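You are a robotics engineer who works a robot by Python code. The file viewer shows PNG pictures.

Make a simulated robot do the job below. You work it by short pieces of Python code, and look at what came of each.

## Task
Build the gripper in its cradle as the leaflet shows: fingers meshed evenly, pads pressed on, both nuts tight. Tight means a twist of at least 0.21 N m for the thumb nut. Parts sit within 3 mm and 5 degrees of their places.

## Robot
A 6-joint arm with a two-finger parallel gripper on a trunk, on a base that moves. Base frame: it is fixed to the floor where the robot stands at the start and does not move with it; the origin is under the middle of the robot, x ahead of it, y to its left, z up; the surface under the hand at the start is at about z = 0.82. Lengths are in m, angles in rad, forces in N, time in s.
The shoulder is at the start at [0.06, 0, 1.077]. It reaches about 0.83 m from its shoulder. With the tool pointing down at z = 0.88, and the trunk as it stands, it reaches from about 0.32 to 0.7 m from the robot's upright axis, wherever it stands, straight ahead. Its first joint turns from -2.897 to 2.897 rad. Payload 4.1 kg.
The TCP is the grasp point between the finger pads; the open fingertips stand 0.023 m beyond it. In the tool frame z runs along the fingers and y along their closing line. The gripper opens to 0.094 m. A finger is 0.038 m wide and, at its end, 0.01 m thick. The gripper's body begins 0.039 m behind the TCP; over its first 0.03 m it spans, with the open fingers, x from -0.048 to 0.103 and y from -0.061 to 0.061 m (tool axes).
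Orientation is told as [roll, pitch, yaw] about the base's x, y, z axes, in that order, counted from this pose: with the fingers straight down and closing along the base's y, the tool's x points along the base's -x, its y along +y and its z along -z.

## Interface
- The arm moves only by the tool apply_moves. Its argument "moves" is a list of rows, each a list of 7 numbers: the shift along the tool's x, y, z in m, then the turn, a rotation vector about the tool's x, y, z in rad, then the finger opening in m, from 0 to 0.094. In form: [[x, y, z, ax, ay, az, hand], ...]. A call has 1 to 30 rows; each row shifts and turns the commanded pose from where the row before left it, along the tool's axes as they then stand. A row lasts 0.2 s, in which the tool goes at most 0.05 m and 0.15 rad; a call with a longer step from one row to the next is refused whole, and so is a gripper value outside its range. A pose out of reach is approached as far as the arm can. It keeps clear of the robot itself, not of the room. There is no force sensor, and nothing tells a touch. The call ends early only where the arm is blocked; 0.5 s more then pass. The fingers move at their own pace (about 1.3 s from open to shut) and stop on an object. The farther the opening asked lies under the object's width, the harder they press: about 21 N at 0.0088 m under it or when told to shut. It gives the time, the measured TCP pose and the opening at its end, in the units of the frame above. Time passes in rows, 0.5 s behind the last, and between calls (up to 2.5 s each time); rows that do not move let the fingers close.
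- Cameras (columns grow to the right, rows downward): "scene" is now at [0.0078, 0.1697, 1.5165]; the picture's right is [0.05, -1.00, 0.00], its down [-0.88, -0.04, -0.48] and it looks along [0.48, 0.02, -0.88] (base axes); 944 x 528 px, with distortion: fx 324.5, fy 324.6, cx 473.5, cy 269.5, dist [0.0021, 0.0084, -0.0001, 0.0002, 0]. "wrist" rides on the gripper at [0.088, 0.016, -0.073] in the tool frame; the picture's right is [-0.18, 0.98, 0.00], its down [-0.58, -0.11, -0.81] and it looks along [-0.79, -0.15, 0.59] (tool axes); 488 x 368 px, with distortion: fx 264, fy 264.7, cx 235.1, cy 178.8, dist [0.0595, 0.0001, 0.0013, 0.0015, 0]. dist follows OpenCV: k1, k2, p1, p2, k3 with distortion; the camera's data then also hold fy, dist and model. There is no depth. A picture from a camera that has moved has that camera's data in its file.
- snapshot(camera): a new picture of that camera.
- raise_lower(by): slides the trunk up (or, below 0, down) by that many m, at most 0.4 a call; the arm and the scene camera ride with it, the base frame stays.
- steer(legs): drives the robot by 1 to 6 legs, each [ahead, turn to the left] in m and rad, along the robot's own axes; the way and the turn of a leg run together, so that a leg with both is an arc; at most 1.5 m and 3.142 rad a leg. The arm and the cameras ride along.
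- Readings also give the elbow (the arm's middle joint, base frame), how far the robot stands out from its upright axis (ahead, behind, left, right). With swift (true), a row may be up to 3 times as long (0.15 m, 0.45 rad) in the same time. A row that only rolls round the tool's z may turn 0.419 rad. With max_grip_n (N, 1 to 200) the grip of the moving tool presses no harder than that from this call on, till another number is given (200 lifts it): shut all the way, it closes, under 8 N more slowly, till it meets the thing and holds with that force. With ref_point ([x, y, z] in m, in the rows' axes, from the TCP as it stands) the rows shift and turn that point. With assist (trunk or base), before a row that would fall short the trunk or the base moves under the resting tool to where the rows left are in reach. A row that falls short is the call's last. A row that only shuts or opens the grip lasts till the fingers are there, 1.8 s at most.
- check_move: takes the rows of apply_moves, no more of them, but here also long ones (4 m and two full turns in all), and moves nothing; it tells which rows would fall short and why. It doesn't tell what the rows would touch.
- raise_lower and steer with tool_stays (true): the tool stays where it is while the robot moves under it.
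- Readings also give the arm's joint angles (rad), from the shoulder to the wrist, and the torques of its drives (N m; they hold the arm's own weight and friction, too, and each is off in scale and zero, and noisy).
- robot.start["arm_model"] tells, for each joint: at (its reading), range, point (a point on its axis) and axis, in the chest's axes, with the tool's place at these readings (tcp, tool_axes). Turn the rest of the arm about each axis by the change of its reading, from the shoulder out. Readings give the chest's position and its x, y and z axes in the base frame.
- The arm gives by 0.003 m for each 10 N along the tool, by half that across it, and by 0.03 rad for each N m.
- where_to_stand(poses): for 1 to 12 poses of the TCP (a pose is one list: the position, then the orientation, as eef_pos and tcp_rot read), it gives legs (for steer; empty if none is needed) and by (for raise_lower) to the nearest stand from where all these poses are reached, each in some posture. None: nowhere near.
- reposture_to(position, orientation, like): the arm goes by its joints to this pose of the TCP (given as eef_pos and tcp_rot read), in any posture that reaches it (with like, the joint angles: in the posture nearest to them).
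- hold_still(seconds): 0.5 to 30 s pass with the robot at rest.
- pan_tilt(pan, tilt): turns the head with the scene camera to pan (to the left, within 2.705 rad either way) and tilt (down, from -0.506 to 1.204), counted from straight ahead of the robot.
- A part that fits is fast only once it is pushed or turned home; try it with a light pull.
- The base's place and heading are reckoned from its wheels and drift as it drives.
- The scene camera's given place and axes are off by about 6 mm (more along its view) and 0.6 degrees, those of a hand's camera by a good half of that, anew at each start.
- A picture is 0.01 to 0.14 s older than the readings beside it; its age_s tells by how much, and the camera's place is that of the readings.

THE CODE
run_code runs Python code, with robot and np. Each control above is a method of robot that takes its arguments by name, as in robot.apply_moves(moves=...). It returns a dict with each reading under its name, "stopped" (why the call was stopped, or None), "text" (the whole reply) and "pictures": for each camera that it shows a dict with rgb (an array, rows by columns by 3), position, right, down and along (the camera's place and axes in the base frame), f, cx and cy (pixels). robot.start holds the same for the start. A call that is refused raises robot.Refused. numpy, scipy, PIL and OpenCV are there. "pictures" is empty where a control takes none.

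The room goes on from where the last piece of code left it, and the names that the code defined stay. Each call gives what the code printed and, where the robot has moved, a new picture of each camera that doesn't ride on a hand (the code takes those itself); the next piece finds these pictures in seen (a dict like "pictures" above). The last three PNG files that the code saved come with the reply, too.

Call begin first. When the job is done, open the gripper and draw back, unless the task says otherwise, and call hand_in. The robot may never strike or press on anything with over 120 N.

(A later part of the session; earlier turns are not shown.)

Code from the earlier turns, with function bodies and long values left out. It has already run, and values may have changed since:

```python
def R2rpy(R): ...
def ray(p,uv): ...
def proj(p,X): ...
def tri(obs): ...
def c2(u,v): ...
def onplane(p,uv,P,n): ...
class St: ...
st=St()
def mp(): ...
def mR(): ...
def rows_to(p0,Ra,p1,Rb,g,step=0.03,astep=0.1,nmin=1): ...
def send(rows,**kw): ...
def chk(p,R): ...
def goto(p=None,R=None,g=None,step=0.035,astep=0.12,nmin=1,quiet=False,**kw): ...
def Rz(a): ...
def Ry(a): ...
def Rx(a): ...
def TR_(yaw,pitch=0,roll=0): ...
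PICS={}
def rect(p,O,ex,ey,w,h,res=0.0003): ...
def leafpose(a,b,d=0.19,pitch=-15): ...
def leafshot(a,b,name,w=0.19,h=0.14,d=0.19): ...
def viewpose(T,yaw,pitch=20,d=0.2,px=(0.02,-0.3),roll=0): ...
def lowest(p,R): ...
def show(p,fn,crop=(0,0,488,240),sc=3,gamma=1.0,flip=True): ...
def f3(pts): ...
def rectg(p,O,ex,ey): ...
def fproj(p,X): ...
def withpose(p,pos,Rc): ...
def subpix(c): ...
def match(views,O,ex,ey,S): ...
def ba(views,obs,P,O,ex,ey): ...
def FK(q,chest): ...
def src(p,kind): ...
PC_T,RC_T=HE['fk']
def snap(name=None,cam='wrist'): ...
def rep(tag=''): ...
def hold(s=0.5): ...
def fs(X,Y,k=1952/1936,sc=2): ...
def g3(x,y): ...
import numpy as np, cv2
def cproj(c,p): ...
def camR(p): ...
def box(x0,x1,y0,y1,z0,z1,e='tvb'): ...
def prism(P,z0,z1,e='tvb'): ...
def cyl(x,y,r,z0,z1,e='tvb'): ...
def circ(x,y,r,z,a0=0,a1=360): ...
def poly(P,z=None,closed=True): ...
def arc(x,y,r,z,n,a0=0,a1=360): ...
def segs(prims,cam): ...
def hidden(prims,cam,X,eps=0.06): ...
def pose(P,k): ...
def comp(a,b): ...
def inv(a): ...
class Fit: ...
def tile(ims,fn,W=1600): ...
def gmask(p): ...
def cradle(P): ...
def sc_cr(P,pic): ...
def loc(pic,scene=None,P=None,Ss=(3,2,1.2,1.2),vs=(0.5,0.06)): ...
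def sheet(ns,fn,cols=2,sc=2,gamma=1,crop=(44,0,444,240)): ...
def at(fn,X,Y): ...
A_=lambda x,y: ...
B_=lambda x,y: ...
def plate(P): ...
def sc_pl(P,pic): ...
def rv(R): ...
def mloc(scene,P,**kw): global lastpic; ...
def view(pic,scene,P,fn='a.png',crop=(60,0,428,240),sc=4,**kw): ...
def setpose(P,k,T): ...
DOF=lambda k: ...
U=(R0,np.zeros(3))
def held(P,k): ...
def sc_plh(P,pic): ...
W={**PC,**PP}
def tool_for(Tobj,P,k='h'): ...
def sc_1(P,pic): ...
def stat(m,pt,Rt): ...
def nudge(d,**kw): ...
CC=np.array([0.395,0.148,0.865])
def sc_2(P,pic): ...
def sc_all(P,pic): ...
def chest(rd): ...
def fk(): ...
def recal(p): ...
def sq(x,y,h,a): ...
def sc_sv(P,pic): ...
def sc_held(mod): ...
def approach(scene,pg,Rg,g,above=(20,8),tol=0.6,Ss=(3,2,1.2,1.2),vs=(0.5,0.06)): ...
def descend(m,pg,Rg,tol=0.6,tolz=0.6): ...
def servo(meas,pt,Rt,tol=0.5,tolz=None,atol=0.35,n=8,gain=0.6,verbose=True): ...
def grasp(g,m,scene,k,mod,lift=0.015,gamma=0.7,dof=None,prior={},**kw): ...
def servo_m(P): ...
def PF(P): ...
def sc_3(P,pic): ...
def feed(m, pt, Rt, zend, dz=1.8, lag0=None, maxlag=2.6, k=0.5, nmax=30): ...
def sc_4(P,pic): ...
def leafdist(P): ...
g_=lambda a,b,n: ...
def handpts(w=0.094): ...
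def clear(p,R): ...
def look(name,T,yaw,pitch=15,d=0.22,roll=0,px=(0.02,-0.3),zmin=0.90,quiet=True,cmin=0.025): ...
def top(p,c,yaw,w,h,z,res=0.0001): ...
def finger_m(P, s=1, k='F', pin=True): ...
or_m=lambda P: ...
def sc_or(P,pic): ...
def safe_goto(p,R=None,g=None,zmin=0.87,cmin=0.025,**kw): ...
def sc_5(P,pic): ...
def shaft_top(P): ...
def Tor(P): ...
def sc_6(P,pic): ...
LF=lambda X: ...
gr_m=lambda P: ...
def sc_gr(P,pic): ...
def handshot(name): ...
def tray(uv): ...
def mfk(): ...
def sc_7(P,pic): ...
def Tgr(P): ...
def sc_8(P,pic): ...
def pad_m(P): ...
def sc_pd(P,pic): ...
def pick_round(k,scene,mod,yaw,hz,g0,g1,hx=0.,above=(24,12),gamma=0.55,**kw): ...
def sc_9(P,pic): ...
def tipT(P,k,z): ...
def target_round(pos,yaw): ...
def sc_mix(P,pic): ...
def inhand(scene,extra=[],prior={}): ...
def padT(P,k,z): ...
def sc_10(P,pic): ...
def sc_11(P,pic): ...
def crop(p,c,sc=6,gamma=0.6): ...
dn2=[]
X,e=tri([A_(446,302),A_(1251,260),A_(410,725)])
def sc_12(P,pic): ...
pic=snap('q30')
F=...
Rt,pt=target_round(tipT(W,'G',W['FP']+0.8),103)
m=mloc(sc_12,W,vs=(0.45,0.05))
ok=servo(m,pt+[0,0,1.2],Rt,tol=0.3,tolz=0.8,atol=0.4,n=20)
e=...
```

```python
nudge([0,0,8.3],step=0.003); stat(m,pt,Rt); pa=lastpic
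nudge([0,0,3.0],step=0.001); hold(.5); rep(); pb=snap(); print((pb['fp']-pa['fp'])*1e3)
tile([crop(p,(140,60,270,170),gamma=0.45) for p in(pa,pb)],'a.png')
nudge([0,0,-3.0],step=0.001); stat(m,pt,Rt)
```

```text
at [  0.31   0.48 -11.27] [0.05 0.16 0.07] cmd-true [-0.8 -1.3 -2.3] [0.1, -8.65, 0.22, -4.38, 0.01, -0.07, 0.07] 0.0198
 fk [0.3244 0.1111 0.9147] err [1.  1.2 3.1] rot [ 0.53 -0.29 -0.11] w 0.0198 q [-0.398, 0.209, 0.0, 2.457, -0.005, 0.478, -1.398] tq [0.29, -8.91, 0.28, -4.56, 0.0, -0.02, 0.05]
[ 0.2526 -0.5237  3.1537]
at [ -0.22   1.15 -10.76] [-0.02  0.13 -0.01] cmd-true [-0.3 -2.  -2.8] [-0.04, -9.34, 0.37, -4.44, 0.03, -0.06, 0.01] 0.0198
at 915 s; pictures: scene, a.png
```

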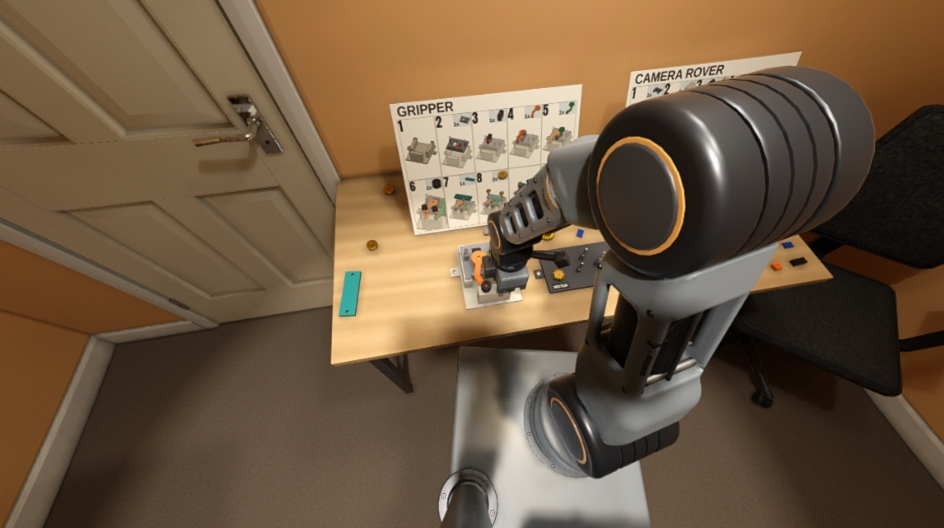

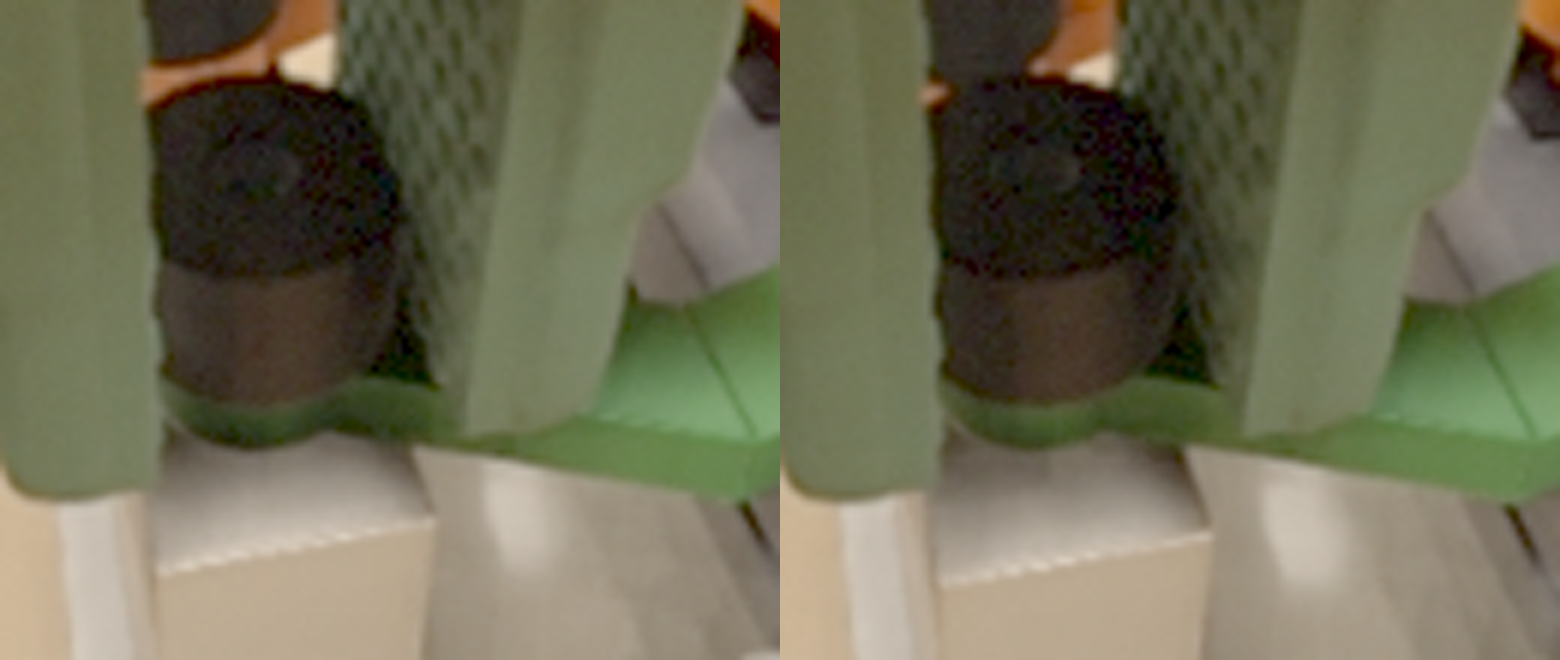

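```python
nudge([0,-1.2,0.3]); stat(m,pt,Rt); nudge([0,0,-2.5]); stat(m,pt,Rt); nudge([0,0,2.0])
goto(g=0.032,quiet=True);hold(1)
nudge([0,0,20],step=0.004); nudge([0,0,40],step=0.01); goto(g=0.094,quiet=True)
hn=[]
for k,(yaw,pi,d) in enumerate([(150,10,.21),(90,5,.21),(20,15,.22),(-60,5,.21)]):
    if look('h%d'%k,CC+[-0.03,-0.005,0.012],yaw,pi,d,zmin=0.915) is not None: hn.append('h%d'%k)
W['D2']=7.6
def sc_13(P,pic): return sc_10(P,pic)+[(padT(P,'G',P['D2']),pad_m(P),'w')]
FREE=['Px','Py','Prz','Vx','Vy','Vz','Vrz','Ox','Oy','Oz','Orz','Gx','Gy','Gz','Grz','D1','D2']
F=Fit(sc_13,W,[PICS[n] for n in hn],(PC_T,RC_T),gmask).run(FREE,Ss=(4,3,2,1.2,1.2),vs=(0.3,0.05)); W.update(F.P)
tile([F.draw(i,sc=4,gamma=.7,crop=(140,10,340,190)) for i in range(len(hn))],'b.png')
CV=np.array([0.313,0.466,0.825]); vn=[]
safe_goto([0.33,0.35,0.97],TR_(-60,0))
for k,(yaw,pi,d) in enumerate([(-80,0,.19),(-10,10,.2),(90,10,.19),(170,10,.2)]):
    if look('cv%d'%k,CV,yaw,pi,d,zmin=0.86) is not None: vn.append('cv%d'%k)
sheet(vn,'a.png')
```

```text
at [  0.58   0.03 -11.12] [-0.    0.22  0.09] cmd-true [-1.1 -2.  -2.2] [0.4, -9.34, 0.4, -4.43, 0.01, -0.08, 0.09] 0.0198
at [  0.62  -0.3  -11.54] [0.08 0.1  0.23] cmd-true [-1.1 -1.7 -4.2] [0.82, -7.67, 0.33, -3.3, -0.14, -0.08, 0.15] 0.0198
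n [1085, 1201, 1102, 1182] med|r| [0.19, 0.21, 0.22, 0.2]
Px 0.45(0.05)  Py -0.47(0.04)  Prz -0.00(0.04)  Vx 4.63(0.12)  Vy 20.22(0.12)  Vz -19.42(0.21)  Vrz 0.07(0.35)  Ox -5.28(0.05)  Oy 20.00(0.07)  Oz 20.57(0.10)  Orz 0.52(0.08)  Gx -5.32(0.06)  Gy -19.96(0.07)  Gz 20.51(0.11)  Grz 0.24(0.08)  D1 7.74(0.14)  D2 7.71(0.15)
at 958 s; pictures: scene, b.png, a.png
```

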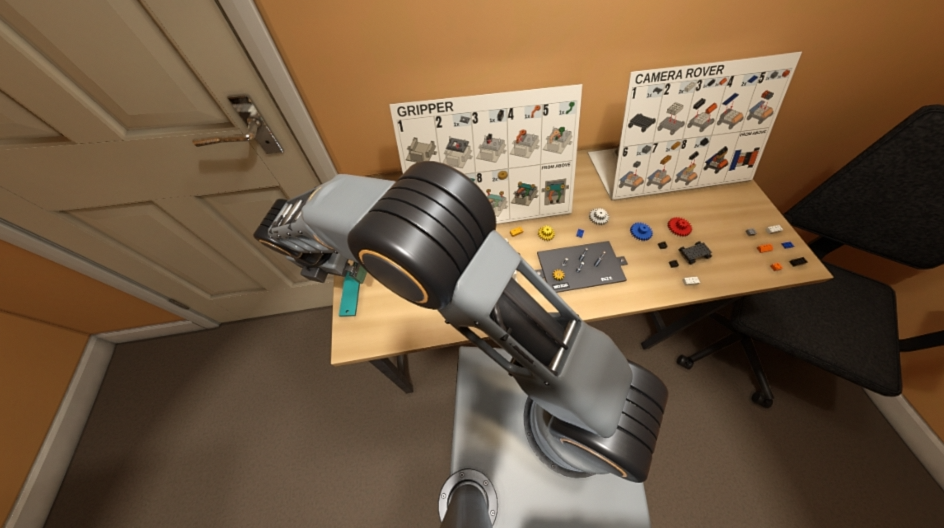

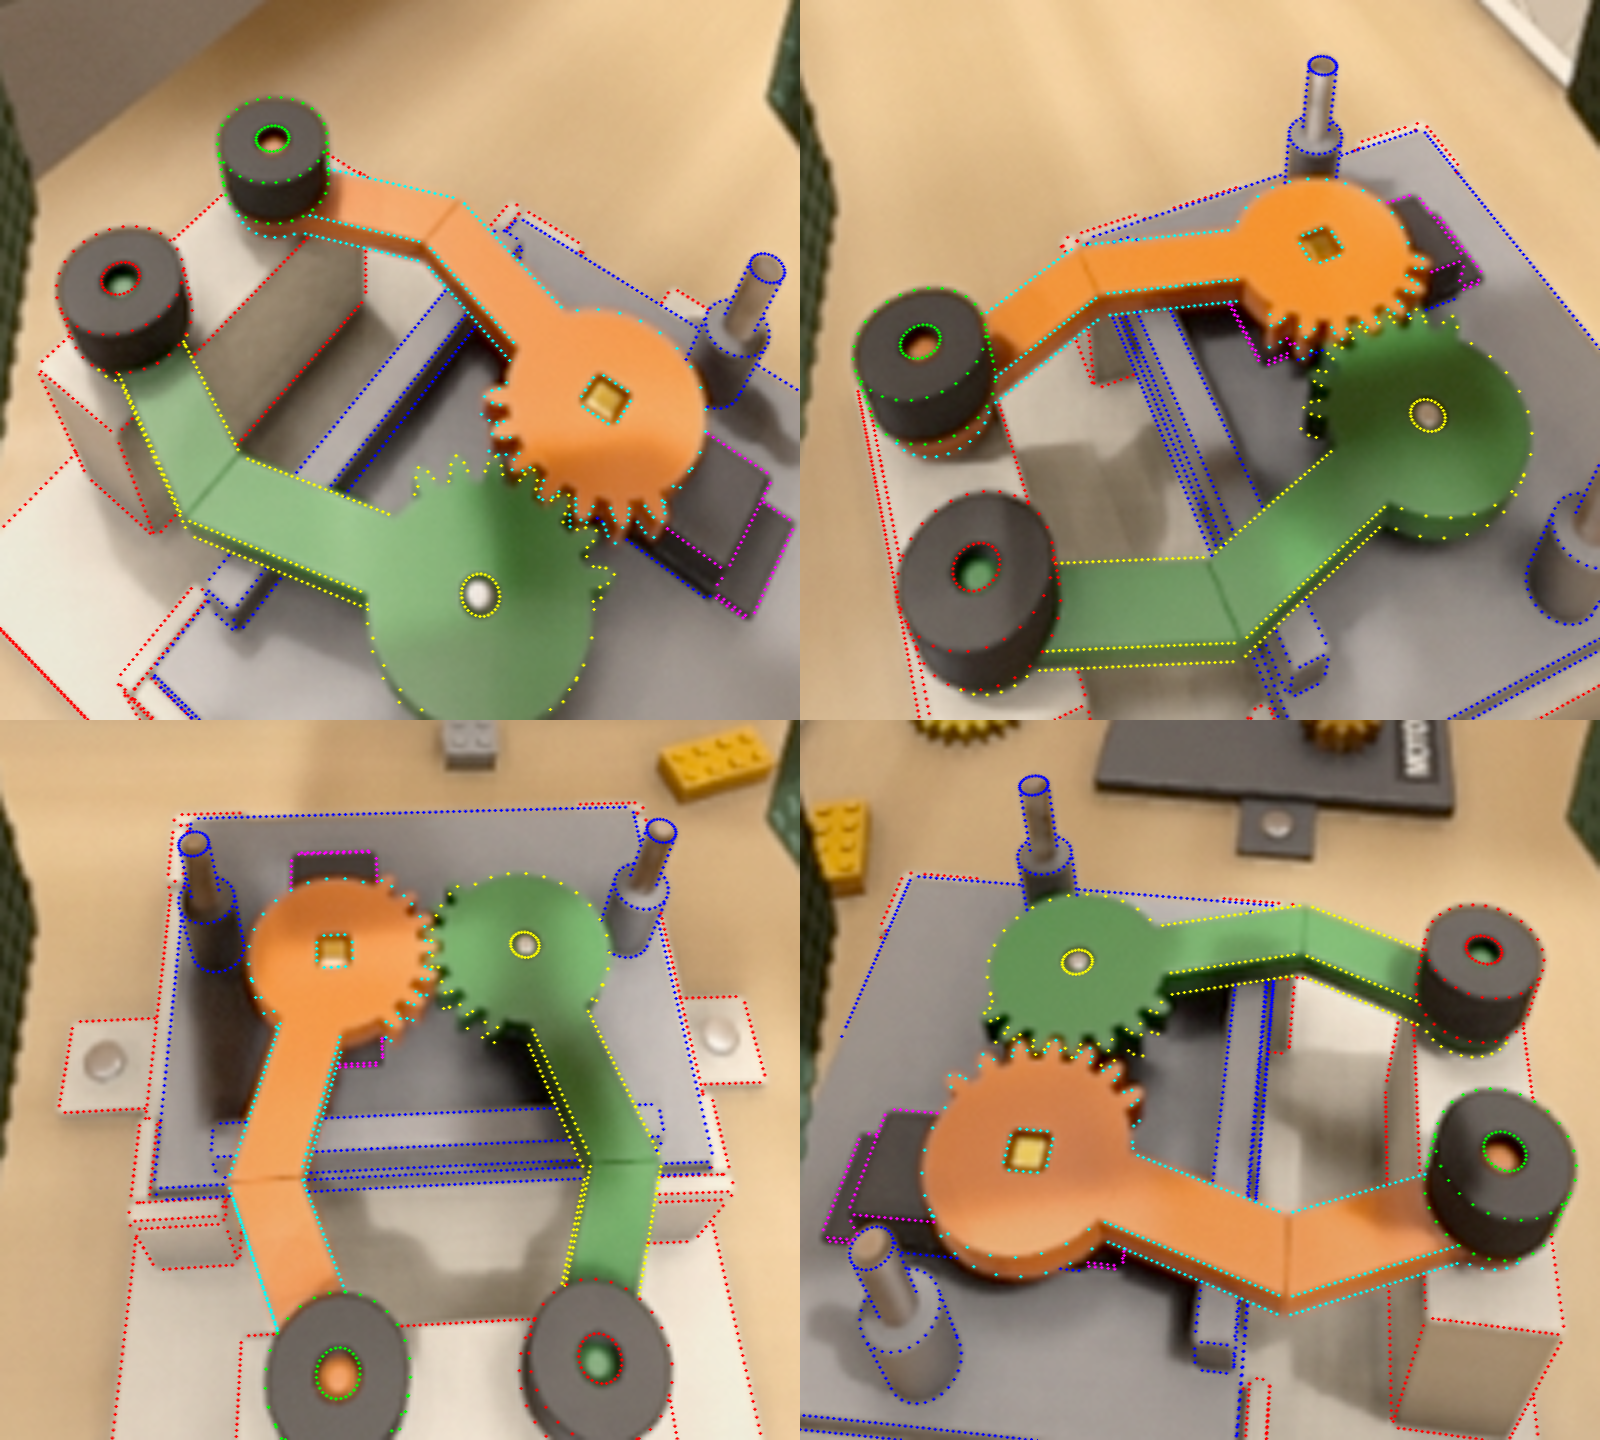

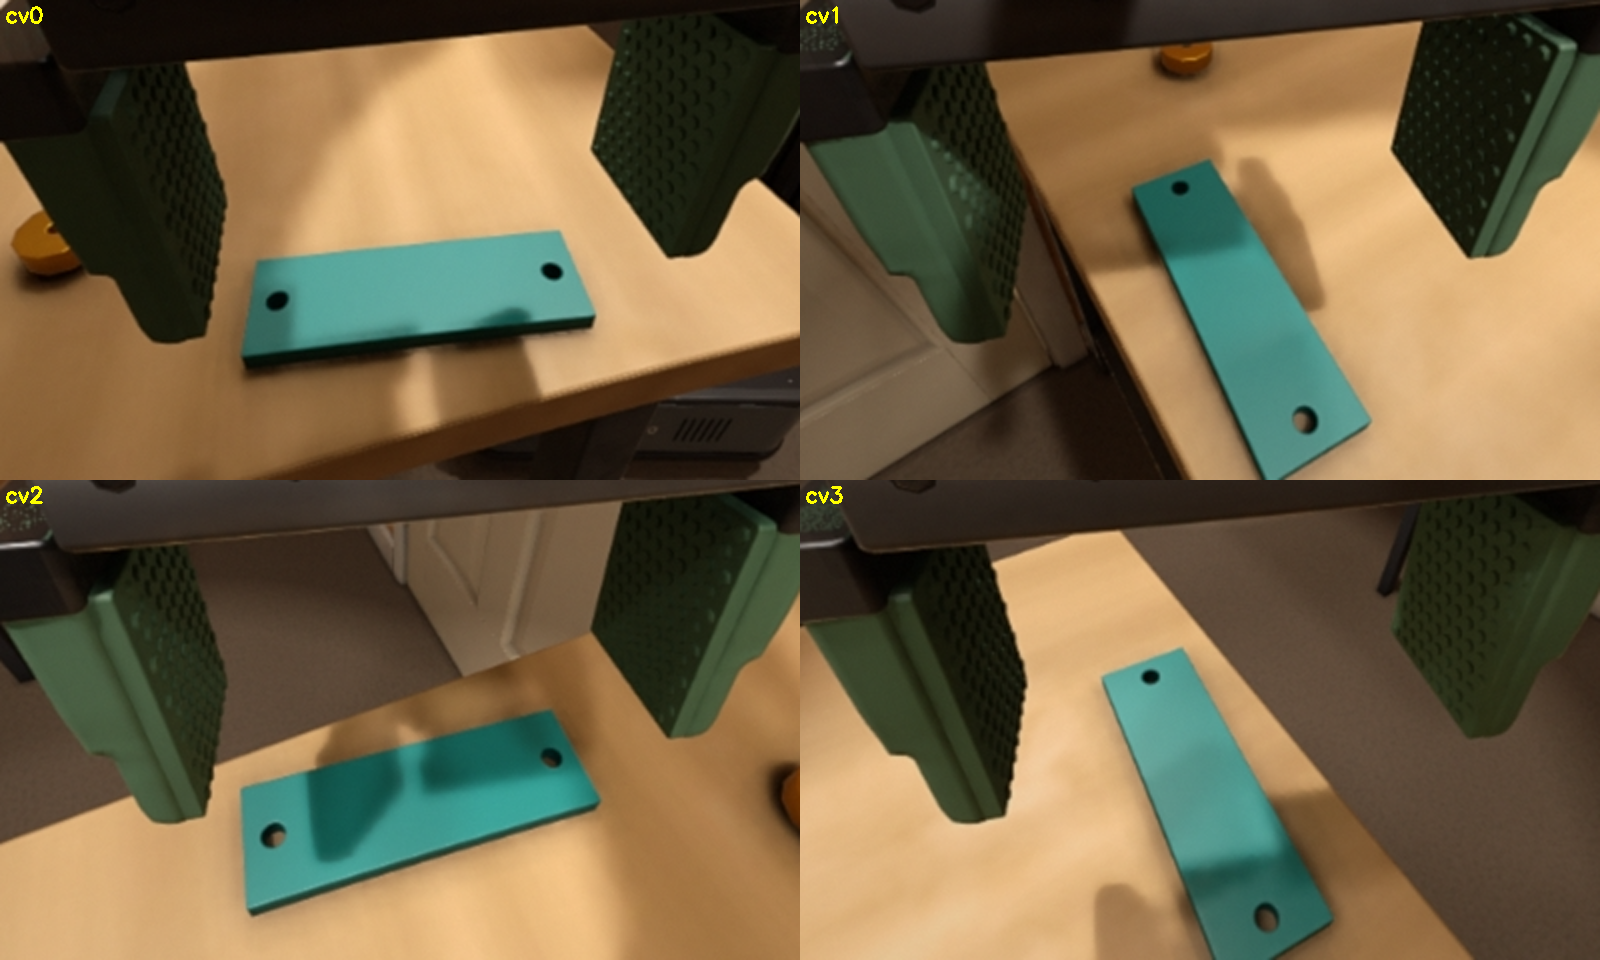

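```python
h1,e=tri([A_(277,300),A_(1180,188),A_(551,758),A_(1266,916)]);h2,e2=tri([A_(552,270),A_(1304,418),A_(273,834),A_(1150,677)]); print(h1,h2,np.linalg.norm(h1-h2))
c=(h1+h2)/2;d=h1-h2
def cov_m(P): return [box(-P['Ka'],P['Ka'],-P['Kb'],P['Kb'],0,P['Kt'])]+[circ(P['Khx'],s*P['Khy'],P['Khr'],P['Kt']) for s in(-1,1)]
W.update(Kx=c[0]*1e3,Ky=c[1]*1e3,Kz=820.,Krz=np.degrees(np.arctan2(-d[0],d[1])),Ka=18.,Kb=55.,Kt=c[2]*1e3-820,Khx=0.,Khy=47.,Khr=3.5)
def sc_cv(P,pic): return [(pose(P,'K'),cov_m(P),'w')]
F=Fit(sc_cv,W,[PICS[n] for n in vn],(PC_T,RC_T),gmask).run([k for k in W if k[0]=='K'],Ss=(4,3,2,1.5,1.2),vs=(0.3,0.05),prior=dict(Kz=0.5)); W.update(F.P)
hK=(Rz(-90),np.array([0,0,-24.3]))
Rg,pg=comp(pose(W,'K'),inv(comp(U,hK))); print(pg,np.degrees(R2rpy(Rg)))
safe_goto(pg*1e-3+[0,0,0.07],TR_(90,0),g=0.05,zmin=0.86);safe_goto(pg*1e-3+[0,0,0.05],Rg,zmin=0.86)
m=approach(sc_cv,pg,Rg,0.05,above=(24,11),tol=0.8)
nudge([0,0,-5],step=0.003)
descend(m,pg,Rg,tol=0.7,tolz=0.5)
grasp(0.02,m,sc_cv,'K',cov_m,prior=dict(hrx=0.5,hry=1,hz=0.3),gamma=0.7)
```

```text
[0.3616 0.466  0.8273] [0.2678 0.4567 0.8276] 0.09419238713089156
n [291, 275, 308, 276] med|r| [0.1, 0.22, 0.14, 0.26]
Kx 314.77(0.16)  Ky 461.47(0.16)  Kz 819.94(0.30)  Krz -84.23(0.05)  Ka 17.96(0.04)  Kb 56.16(0.10)  Kt 7.14(0.14)  Khx 0.03(0.09)  Khy 47.26(0.11)  Khr 3.57(0.06)
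[314.7666 461.4651 844.2395] [0.     0.     5.7677]
 servo 1 err [-0.45 -0.1   0.46] [-0.28  0.3   0.28] cmd-true [-1.2 -0.7 -6.2]
 servo 0 err [-0.21 -0.32  0.29] [-0.38  0.34  0.34] cmd-true [-0.9 -0.9 -5.9]
 servo 0 err [-0.02 -0.42 -0.24] [-0.33  0.33  0.28] cmd-true [-0.7 -1.  -5.1]
gripped fk [0.3151 0.4623 0.8443] err [1.1 1.5 4.9] rot [ 0.54 -0.07 -0.39] w 0.0352 q [-1.065, 0.908, 0.0, 1.473, 0.007, 0.757, 0.963] tq [0.17, -19.09, 0.36, -6.08, 0.04, -0.05, 0.06]
before [np.float64(-0.21), np.float64(-0.54), np.float64(-24.54), np.float64(-0.36), np.float64(-0.3), np.float64(-89.72)]
n [169] med|r| [0.08]
hx -0.12(0.12)  hy 0.08(0.06)  hz -24.20(0.13)  hrx -0.05(0.11)  hry -0.34(0.42)  hrz -89.98(0.08)
at 976 s; pictures: scene, a.png
```

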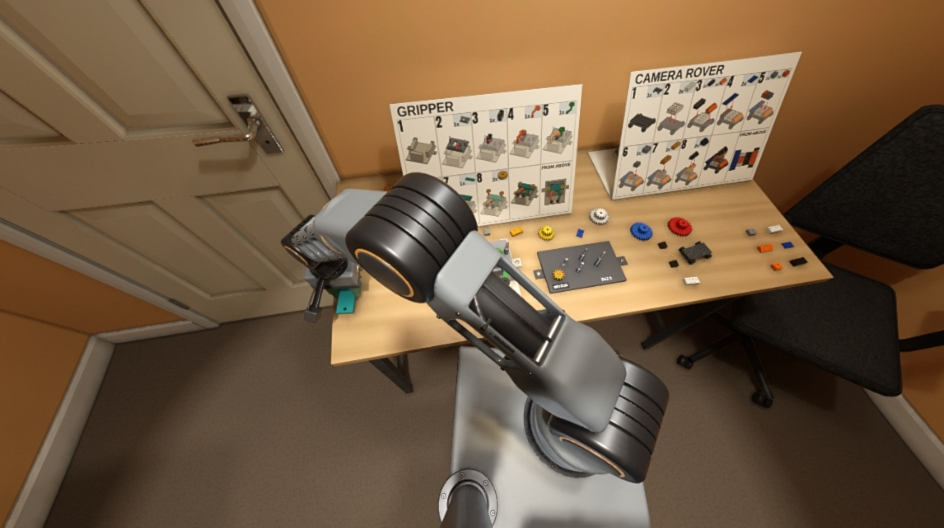

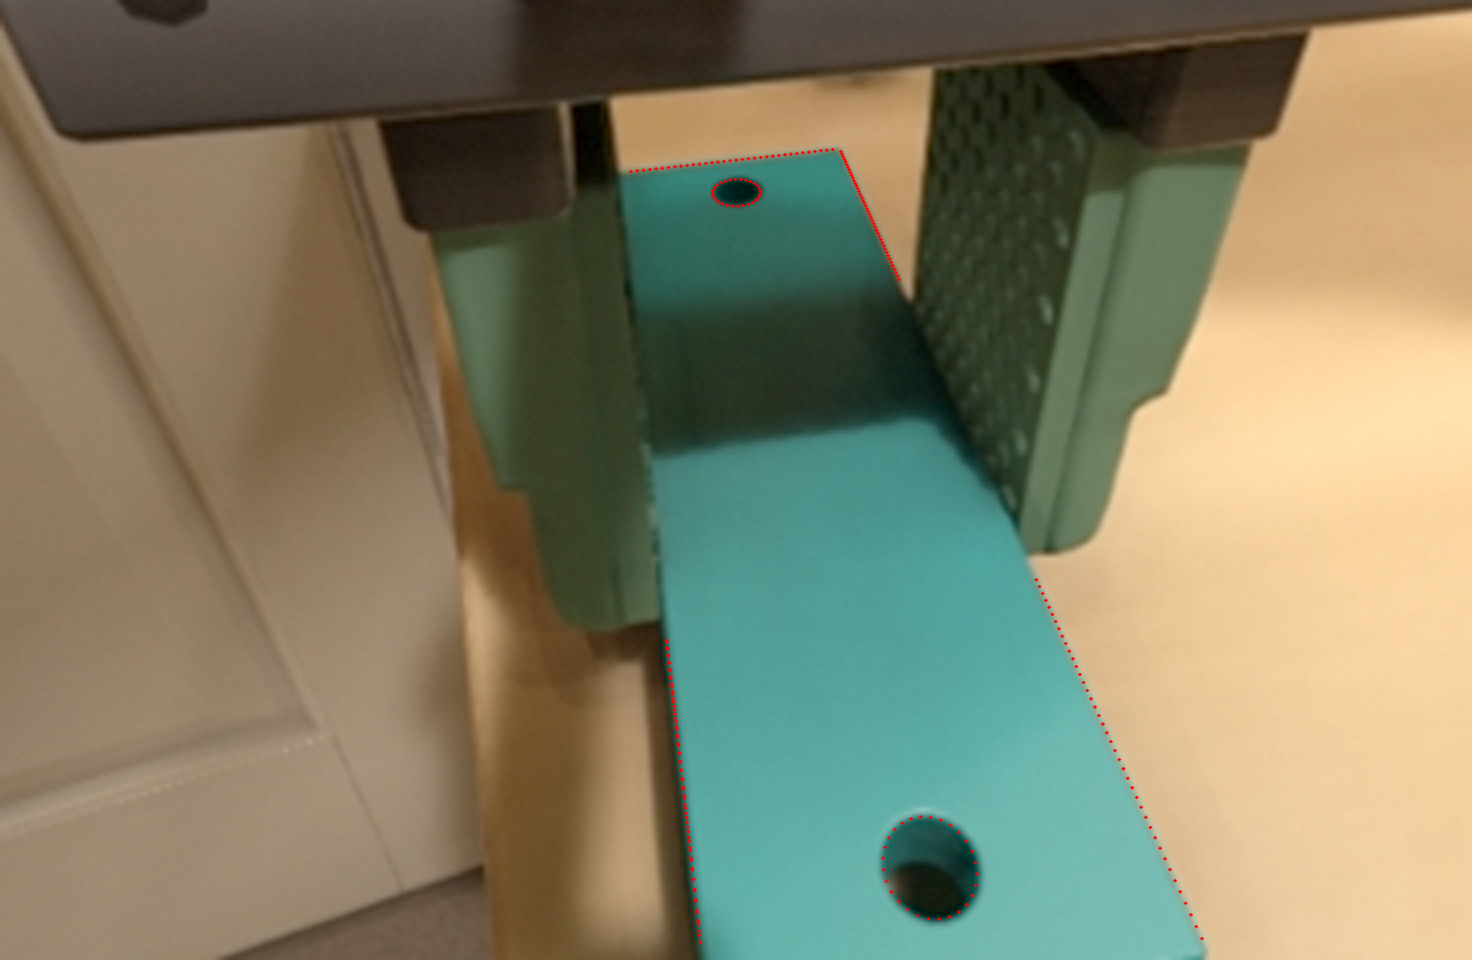

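```python
def sc_14(P,pic): return sc_13(P,pic)+[(held(P,'h'),cov_m(P),'t')]
W['hry']=-0.1
def Tcv(P): return comp(PF(P),(np.eye(3),np.array([P['sx'],0,51.1])))
Rt,pt=tool_for(Tcv(W),W); print(pt,np.degrees(R2rpy(Rt)))
goto([st.p[0],st.p[1]-0.02,0.93],step=0.015,quiet=True)
safe_goto([0.34,0.33,0.99],TR_(50,0)); safe_goto([pt[0]*1e-3,pt[1]*1e-3,0.985],Rt)
goto(pt*1e-3+[0,0,0.022],Rt,step=0.01,quiet=True);hold(1)
pic=snap('k30')
F=Fit(sc_14,W,[pic],(PC_T,RC_T),gmask).run(DOF('h'),Ss=(3,2,1.2,1.2),prior=dict(hry=0.3,hrx=0.3,hz=0.3)); print(F.d); W.update(F.P)
Rt,pt=tool_for(Tcv(W),W)
m=mloc(sc_14,W,vs=(0.4,0.05))
servo(m,pt+[0,0,18],Rt,tol=0.7,tolz=1.5,atol=0.35,n=5)
for a in (11,5):
    nudge([0,0,-6.5],step=0.004); servo(m,pt+[0,0,a],Rt,tol=0.7,tolz=1.5,atol=0.35,n=5)
view(lastpic,sc_14,W,gamma=0.7,fn='b.png')
ok=servo(m,pt+[0,0,1.5],Rt,tol=0.35,tolz=0.8,atol=0.3,n=25)
stat(m,pt,Rt)
if ok: print(feed(m,pt,Rt,-9,dz=1.5,maxlag=2.4))
view(lastpic,sc_14,W,gamma=0.7)
```

```text
[408.7074 151.0524 931.7993] [  0.1116  -0.0053 102.9877]
n [603] med|r| [0.16]
hx -0.10(0.12)  hy 0.03(0.06)  hz -24.30(0.13)  hrx 0.13(0.11)  hry -0.10(0.26)  hrz -89.85(0.08)
[array([-0.3301,  0.4301,  0.0859,  0.0415,  0.0026, -0.0233])]
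Traceback (most recent call last):
  File "code75", line 13, in <module>
    servo(m,pt+[0,0,18],Rt,tol=0.7,tolz=1.5,atol=0.35,n=5)
    ~~~~~^^^^^^^^^^^^^^^^^^^^^^^^^^^^^^^^^^^^^^^^^^^^^^^^^
  File "code34", line 9, in servo
    if np.abs(e).max()>8 or np.abs(er).max()>6: raise RuntimeError('big error %s %s'%(e,er))
                                                ^^^^^^^^^^^^^^^^^^^^^^^^^^^^^^^^^^^^^^^^^^^^
RuntimeError: big error [ 0.2144 -0.9038 -8.614 ] [-0.4436  0.3261  0.0371]
at 984 s; pictures: scene
```

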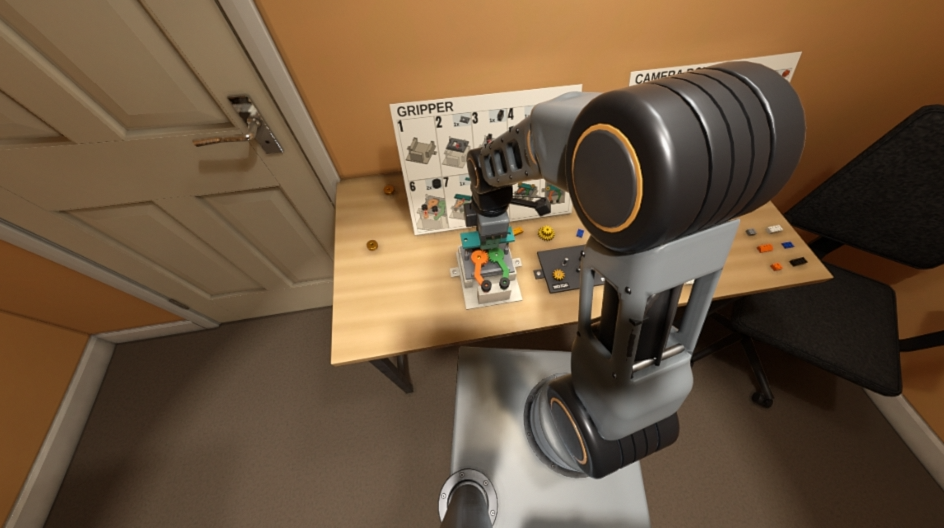

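```python
nudge([0,0,-8],step=0.004)
servo(m,pt+[0,0,18],Rt,tol=0.7,tolz=1.5,atol=0.35,n=5)
for a in (11,5):
    nudge([0,0,-6.5],step=0.004); servo(m,pt+[0,0,a],Rt,tol=0.7,tolz=1.5,atol=0.35,n=5)
view(lastpic,sc_14,W,gamma=0.7,fn='b.png')
ok=servo(m,pt+[0,0,1.5],Rt,tol=0.35,tolz=0.8,atol=0.3,n=25)
stat(m,pt,Rt)
if ok: print(feed(m,pt,Rt,-9,dz=1.5,maxlag=2.4))
view(lastpic,sc_14,W,gamma=0.7)
```

```text
servo 2 err [-0.17 -0.03 -0.15] [ 0.1  -0.18  0.09] cmd-true [-0.6 -0.4 -4.3]
 servo 1 err [ 0.39 -0.08  0.16] [ 0.03 -0.16  0.04] cmd-true [ 0.2  0.1 -4.2]
 servo 0 err [ 0.31  0.02 -0.22] [ 0.11 -0.23  0.07] cmd-true [ 0.2  0.2 -5.1]
 servo 5 err [-0.31 -0.1   0.67] [0.11 0.21 0.02] cmd-true [-0.4 -1.  -4. ]
at [0.32 0.02 0.83] [-0.15 -0.18 -0.02] cmd-true [-0.6 -0.8 -4. ] [0.14, -12.39, 0.36, -5.71, 0.0, -0.03, 0.06] 0.0352
at [-0.87  0.36 -0.57] [-0.14 -0.27 -0.02] cmd-true [ 0.4 -1.2 -4.1] [0.2, -12.65, 0.39, -5.44, -0.02, -0.03, 0.05] 0.0352
at [ 0.24  0.18 -2.22] [-0.14 -0.27 -0.02] cmd-true [-0.2 -1.2 -4. ] [0.18, -12.9, 0.33, -5.46, 0.0, -0.04, 0.07] 0.0352
at [-0.17  0.35 -3.9 ] [-0.14 -0.28 -0.  ] cmd-true [ 0.  -1.4 -3.8] [0.11, -12.72, 0.27, -5.37, 0.01, -0.04, 0.07] 0.0352
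at [-0.26 -0.51 -6.02] [-0.13 -0.27 -0.01] cmd-true [ 0.1 -0.7 -3.2] [0.3, -12.58, 0.28, -5.49, -0.02, 0.02, 0.06] 0.0352
at [-0.25 -0.41 -7.22] [-0.14 -0.27  0.  ] cmd-true [ 0.3 -0.5 -3.5] [0.21, -12.67, 0.49, -5.28, 0.0, -0.05, 0.05] 0.0352
at [-0.3  -0.27 -8.51] [-0.13 -0.27 -0.02] cmd-true [ 0.4 -0.5 -3.7] [0.22, -12.64, 0.5, -5.31, 0.01, -0.02, 0.05] 0.0352
at [-0.3  -0.2  -9.75] [-0.12 -0.26 -0.02] cmd-true [ 0.6 -0.4 -3.4] [0.05, -12.62, 0.37, -5.32, 0.02, -0.02, 0.07] 0.0352
(True, array([-0.3037, -0.1982, -9.7535]))
at 1003 s; pictures: scene, b.png, a.png
```

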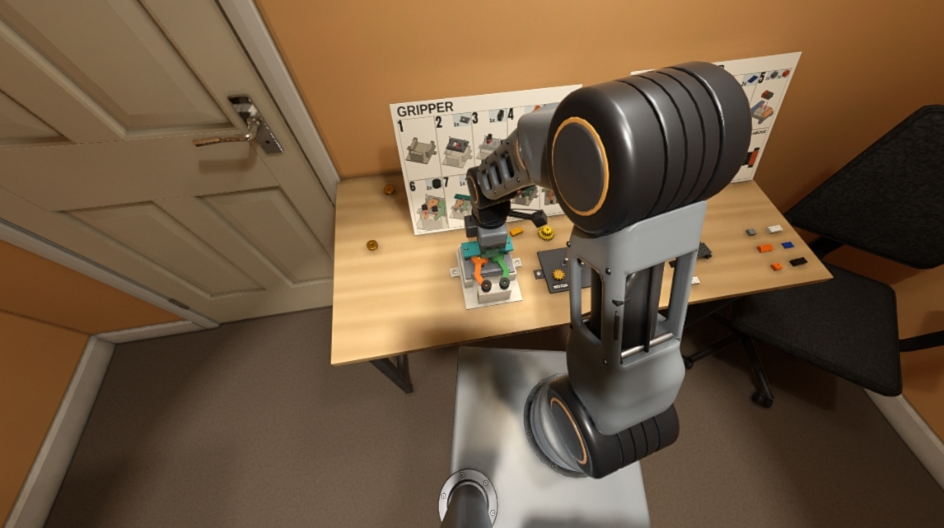

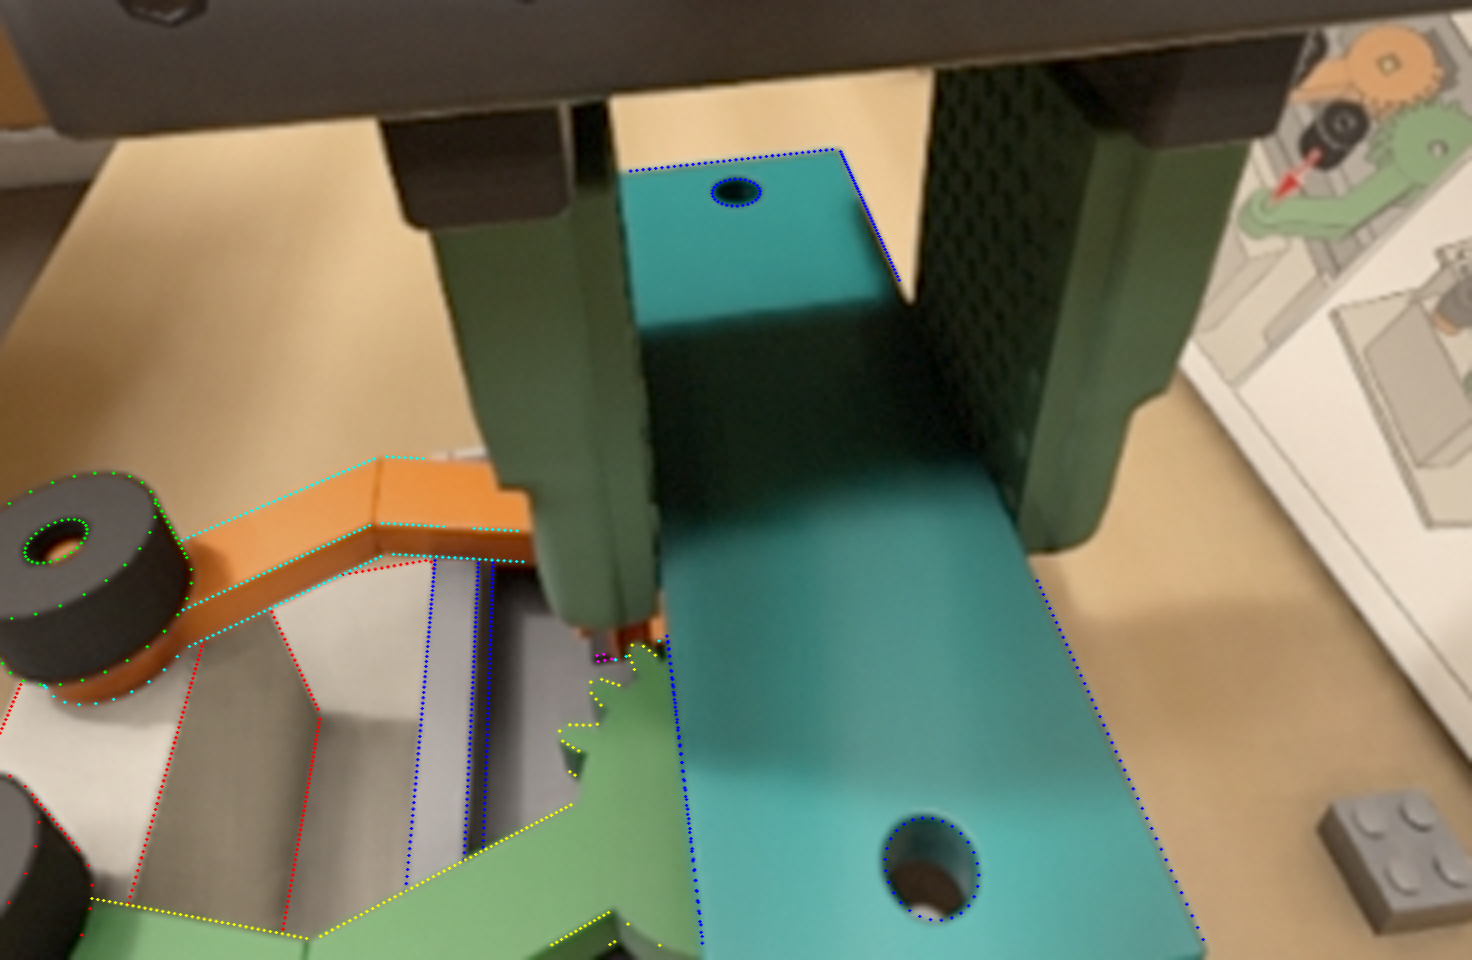

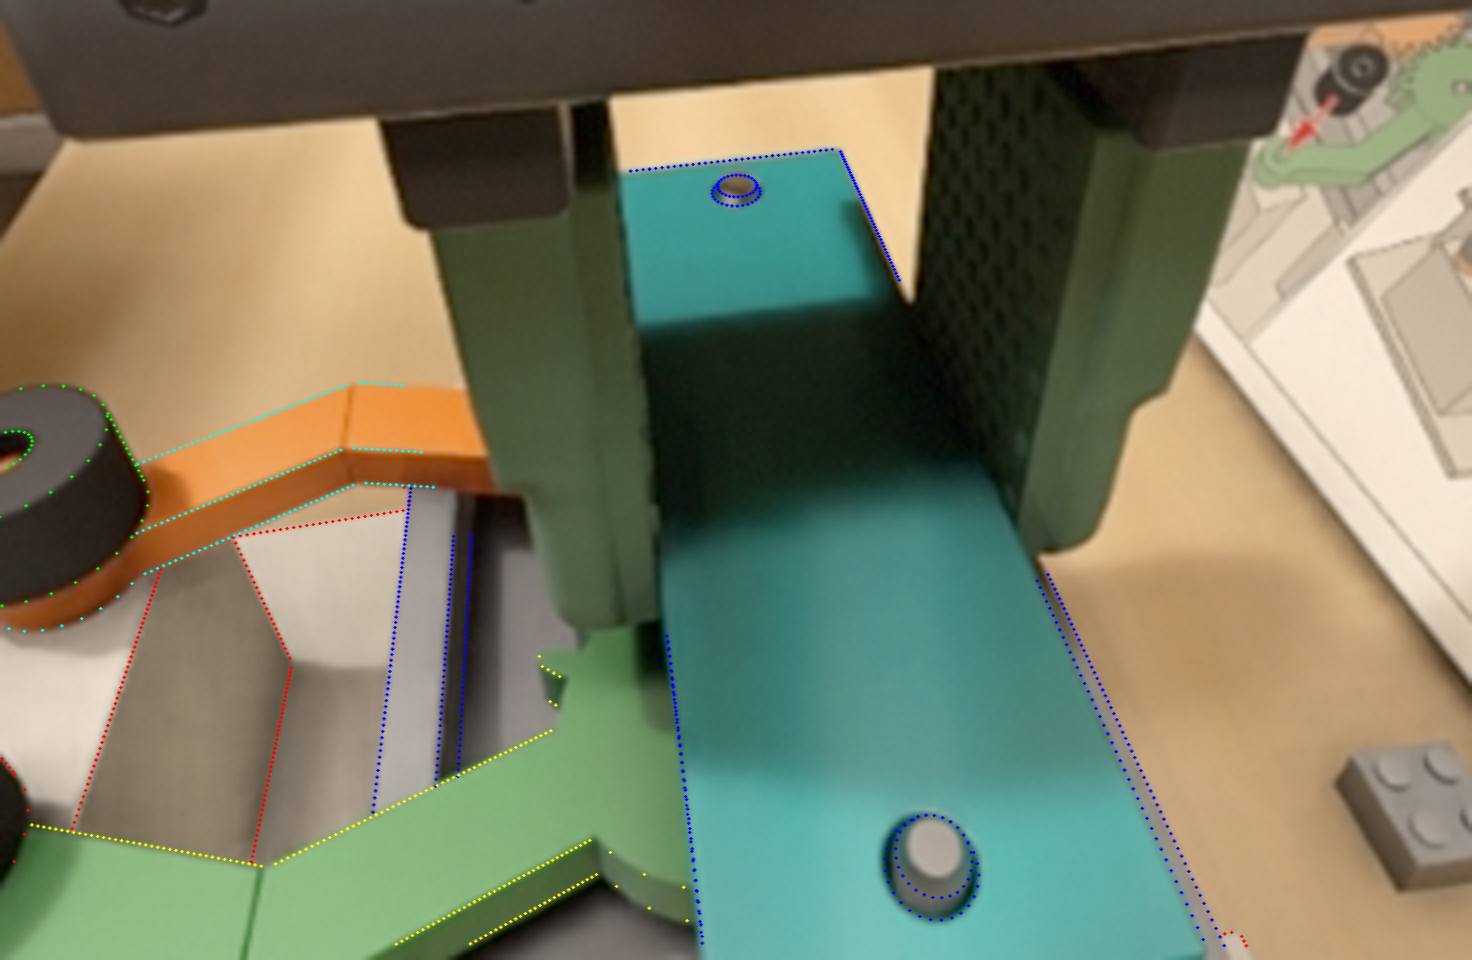

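```python
print(feed(m,pt,Rt,-18,dz=2.5,lag0=-3.7)); done,e=feed(m,pt,Rt,-24,dz=1.4,lag0=-3.7,maxlag=2.4)
assert e[2]<-20.8
nudge([0,0,2.2]);stat(m,pt,Rt)
goto(g=0.046,quiet=True);hold(1)
nudge([0,0,20],step=0.004); nudge([0,0,40],step=0.01); goto(g=0.094,quiet=True)
kn=[]
for k,(yaw,pi,d) in enumerate([(150,5,.21),(80,0,.21),(13,0,.21),(-60,0,.21)]):
    if look('k%d'%k,CC+[0.0,0.0,0.025],yaw,pi,d,zmin=0.92) is not None: kn.append('k%d'%k)
setpose(W,'K',(np.eye(3),np.array([W['sx'],0,29.4])))
def sc_15(P,pic): return sc_13(P,pic)+[(comp(PF(P),pose(P,'K')),cov_m(P),'w')]
F=Fit(sc_15,W,[PICS[n] for n in kn],(PC_T,RC_T),gmask).run(['Px','Py','Prz','Orz','Grz']+DOF('K'),Ss=(3,2,1.2,1.2),vs=(0.3,0.05)); W.update(F.P)
tile([F.draw(i,sc=4,gamma=.7,crop=(140,10,340,190)) for i in range(len(kn))],'b.png')
NB=np.array([0.445,0.438,0.83]); nn=[]
safe_goto([0.38,0.36,0.97],TR_(-40,0))
for k,(yaw,pi,d) in enumerate([(-60,0,.17),(-10,-15,.17),(40,15,.17),(80,-10,.18)]):
    if look('nb%d'%k,NB,yaw,pi,d,zmin=0.85) is not None: nn.append('nb%d'%k)
sheet(nn,'a.png',cols=2,sc=6,gamma=0.7,crop=(175,45,305,155))
```

```text
at [ -0.26  -0.14 -11.92] [-0.12 -0.25 -0.03] cmd-true [ 0.7 -0.5 -3.8] [0.16, -12.97, 0.36, -5.35, 0.0, -0.03, 0.04] 0.0352
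at [  0.66  -0.23 -14.15] [-0.12 -0.26 -0.01] cmd-true [-0.1 -0.4 -4. ] [0.22, -13.02, 0.28, -5.33, -0.01, -0.07, 0.05] 0.0352
at [ -0.39  -0.05 -16.73] [-0.1  -0.34 -0.1 ] cmd-true [ 0.6 -0.4 -4. ] [-0.01, -13.08, 0.4, -5.2, 0.0, -0.03, 0.05] 0.0352
at [ -0.35   0.07 -17.96] [-0.12 -0.3  -0.09] cmd-true [ 0.8 -0.5 -4. ] [0.23, -12.85, 0.32, -5.24, 0.02, -0.01, 0.05] 0.0352
(True, array([ -0.3489,   0.0655, -17.9634]))
at [  0.67   0.05 -19.2 ] [-0.12 -0.27 -0.01] cmd-true [-0.1 -0.5 -4.2] [0.14, -12.9, 0.31, -5.19, -0.03, -0.09, 0.1] 0.0352
at [  0.67   0.17 -20.38] [-0.12 -0.27 -0.  ] cmd-true [-0.4 -0.6 -4.4] [0.26, -12.89, 0.43, -5.16, -0.01, -0.05, 0.07] 0.0352
at [  0.7    0.16 -21.59] [-0.15 -0.2  -0.07] cmd-true [-0.8 -0.6 -4.6] [0.19, -12.93, 0.28, -5.22, 0.0, -0.06, 0.08] 0.0352
at [  0.29   0.46 -22.15] [ 0.01 -0.35 -0.04] cmd-true [-0.7 -0.9 -5.4] [-0.05, -11.4, 0.41, -3.91, 0.02, 0.11, -0.01] 0.0352
at [  0.37   0.29 -22.18] [ 0.02 -0.27 -0.1 ] cmd-true [-0.9 -1.  -6.8] [0.81, -10.04, 0.22, -3.41, -0.26, -0.1, 0.01] 0.0352
contact, lag -3.1
at [  0.42  -0.42 -22.18] [ 0.03 -0.27 -0.04] cmd-true [-1.  -0.3 -4.6] [0.47, -11.61, 0.35, -4.49, -0.08, 0.0, 0.02] 0.0352
n [1195, 1000, 848, 980] med|r| [0.25, 0.22, 0.2, 0.22]
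Px 0.39(0.05)  Py -0.53(0.05)  Prz -0.02(0.05)  Orz 0.52(0.08)  Grz 0.30(0.08)  Kx 8.08(0.05)  Ky -0.70(0.07)  Kz 29.31(0.09)  Krx -0.19(0.11)  Kry -0.38(0.24)  Krz -0.18(0.08)
at 1049 s; pictures: scene, b.png, a.png
```

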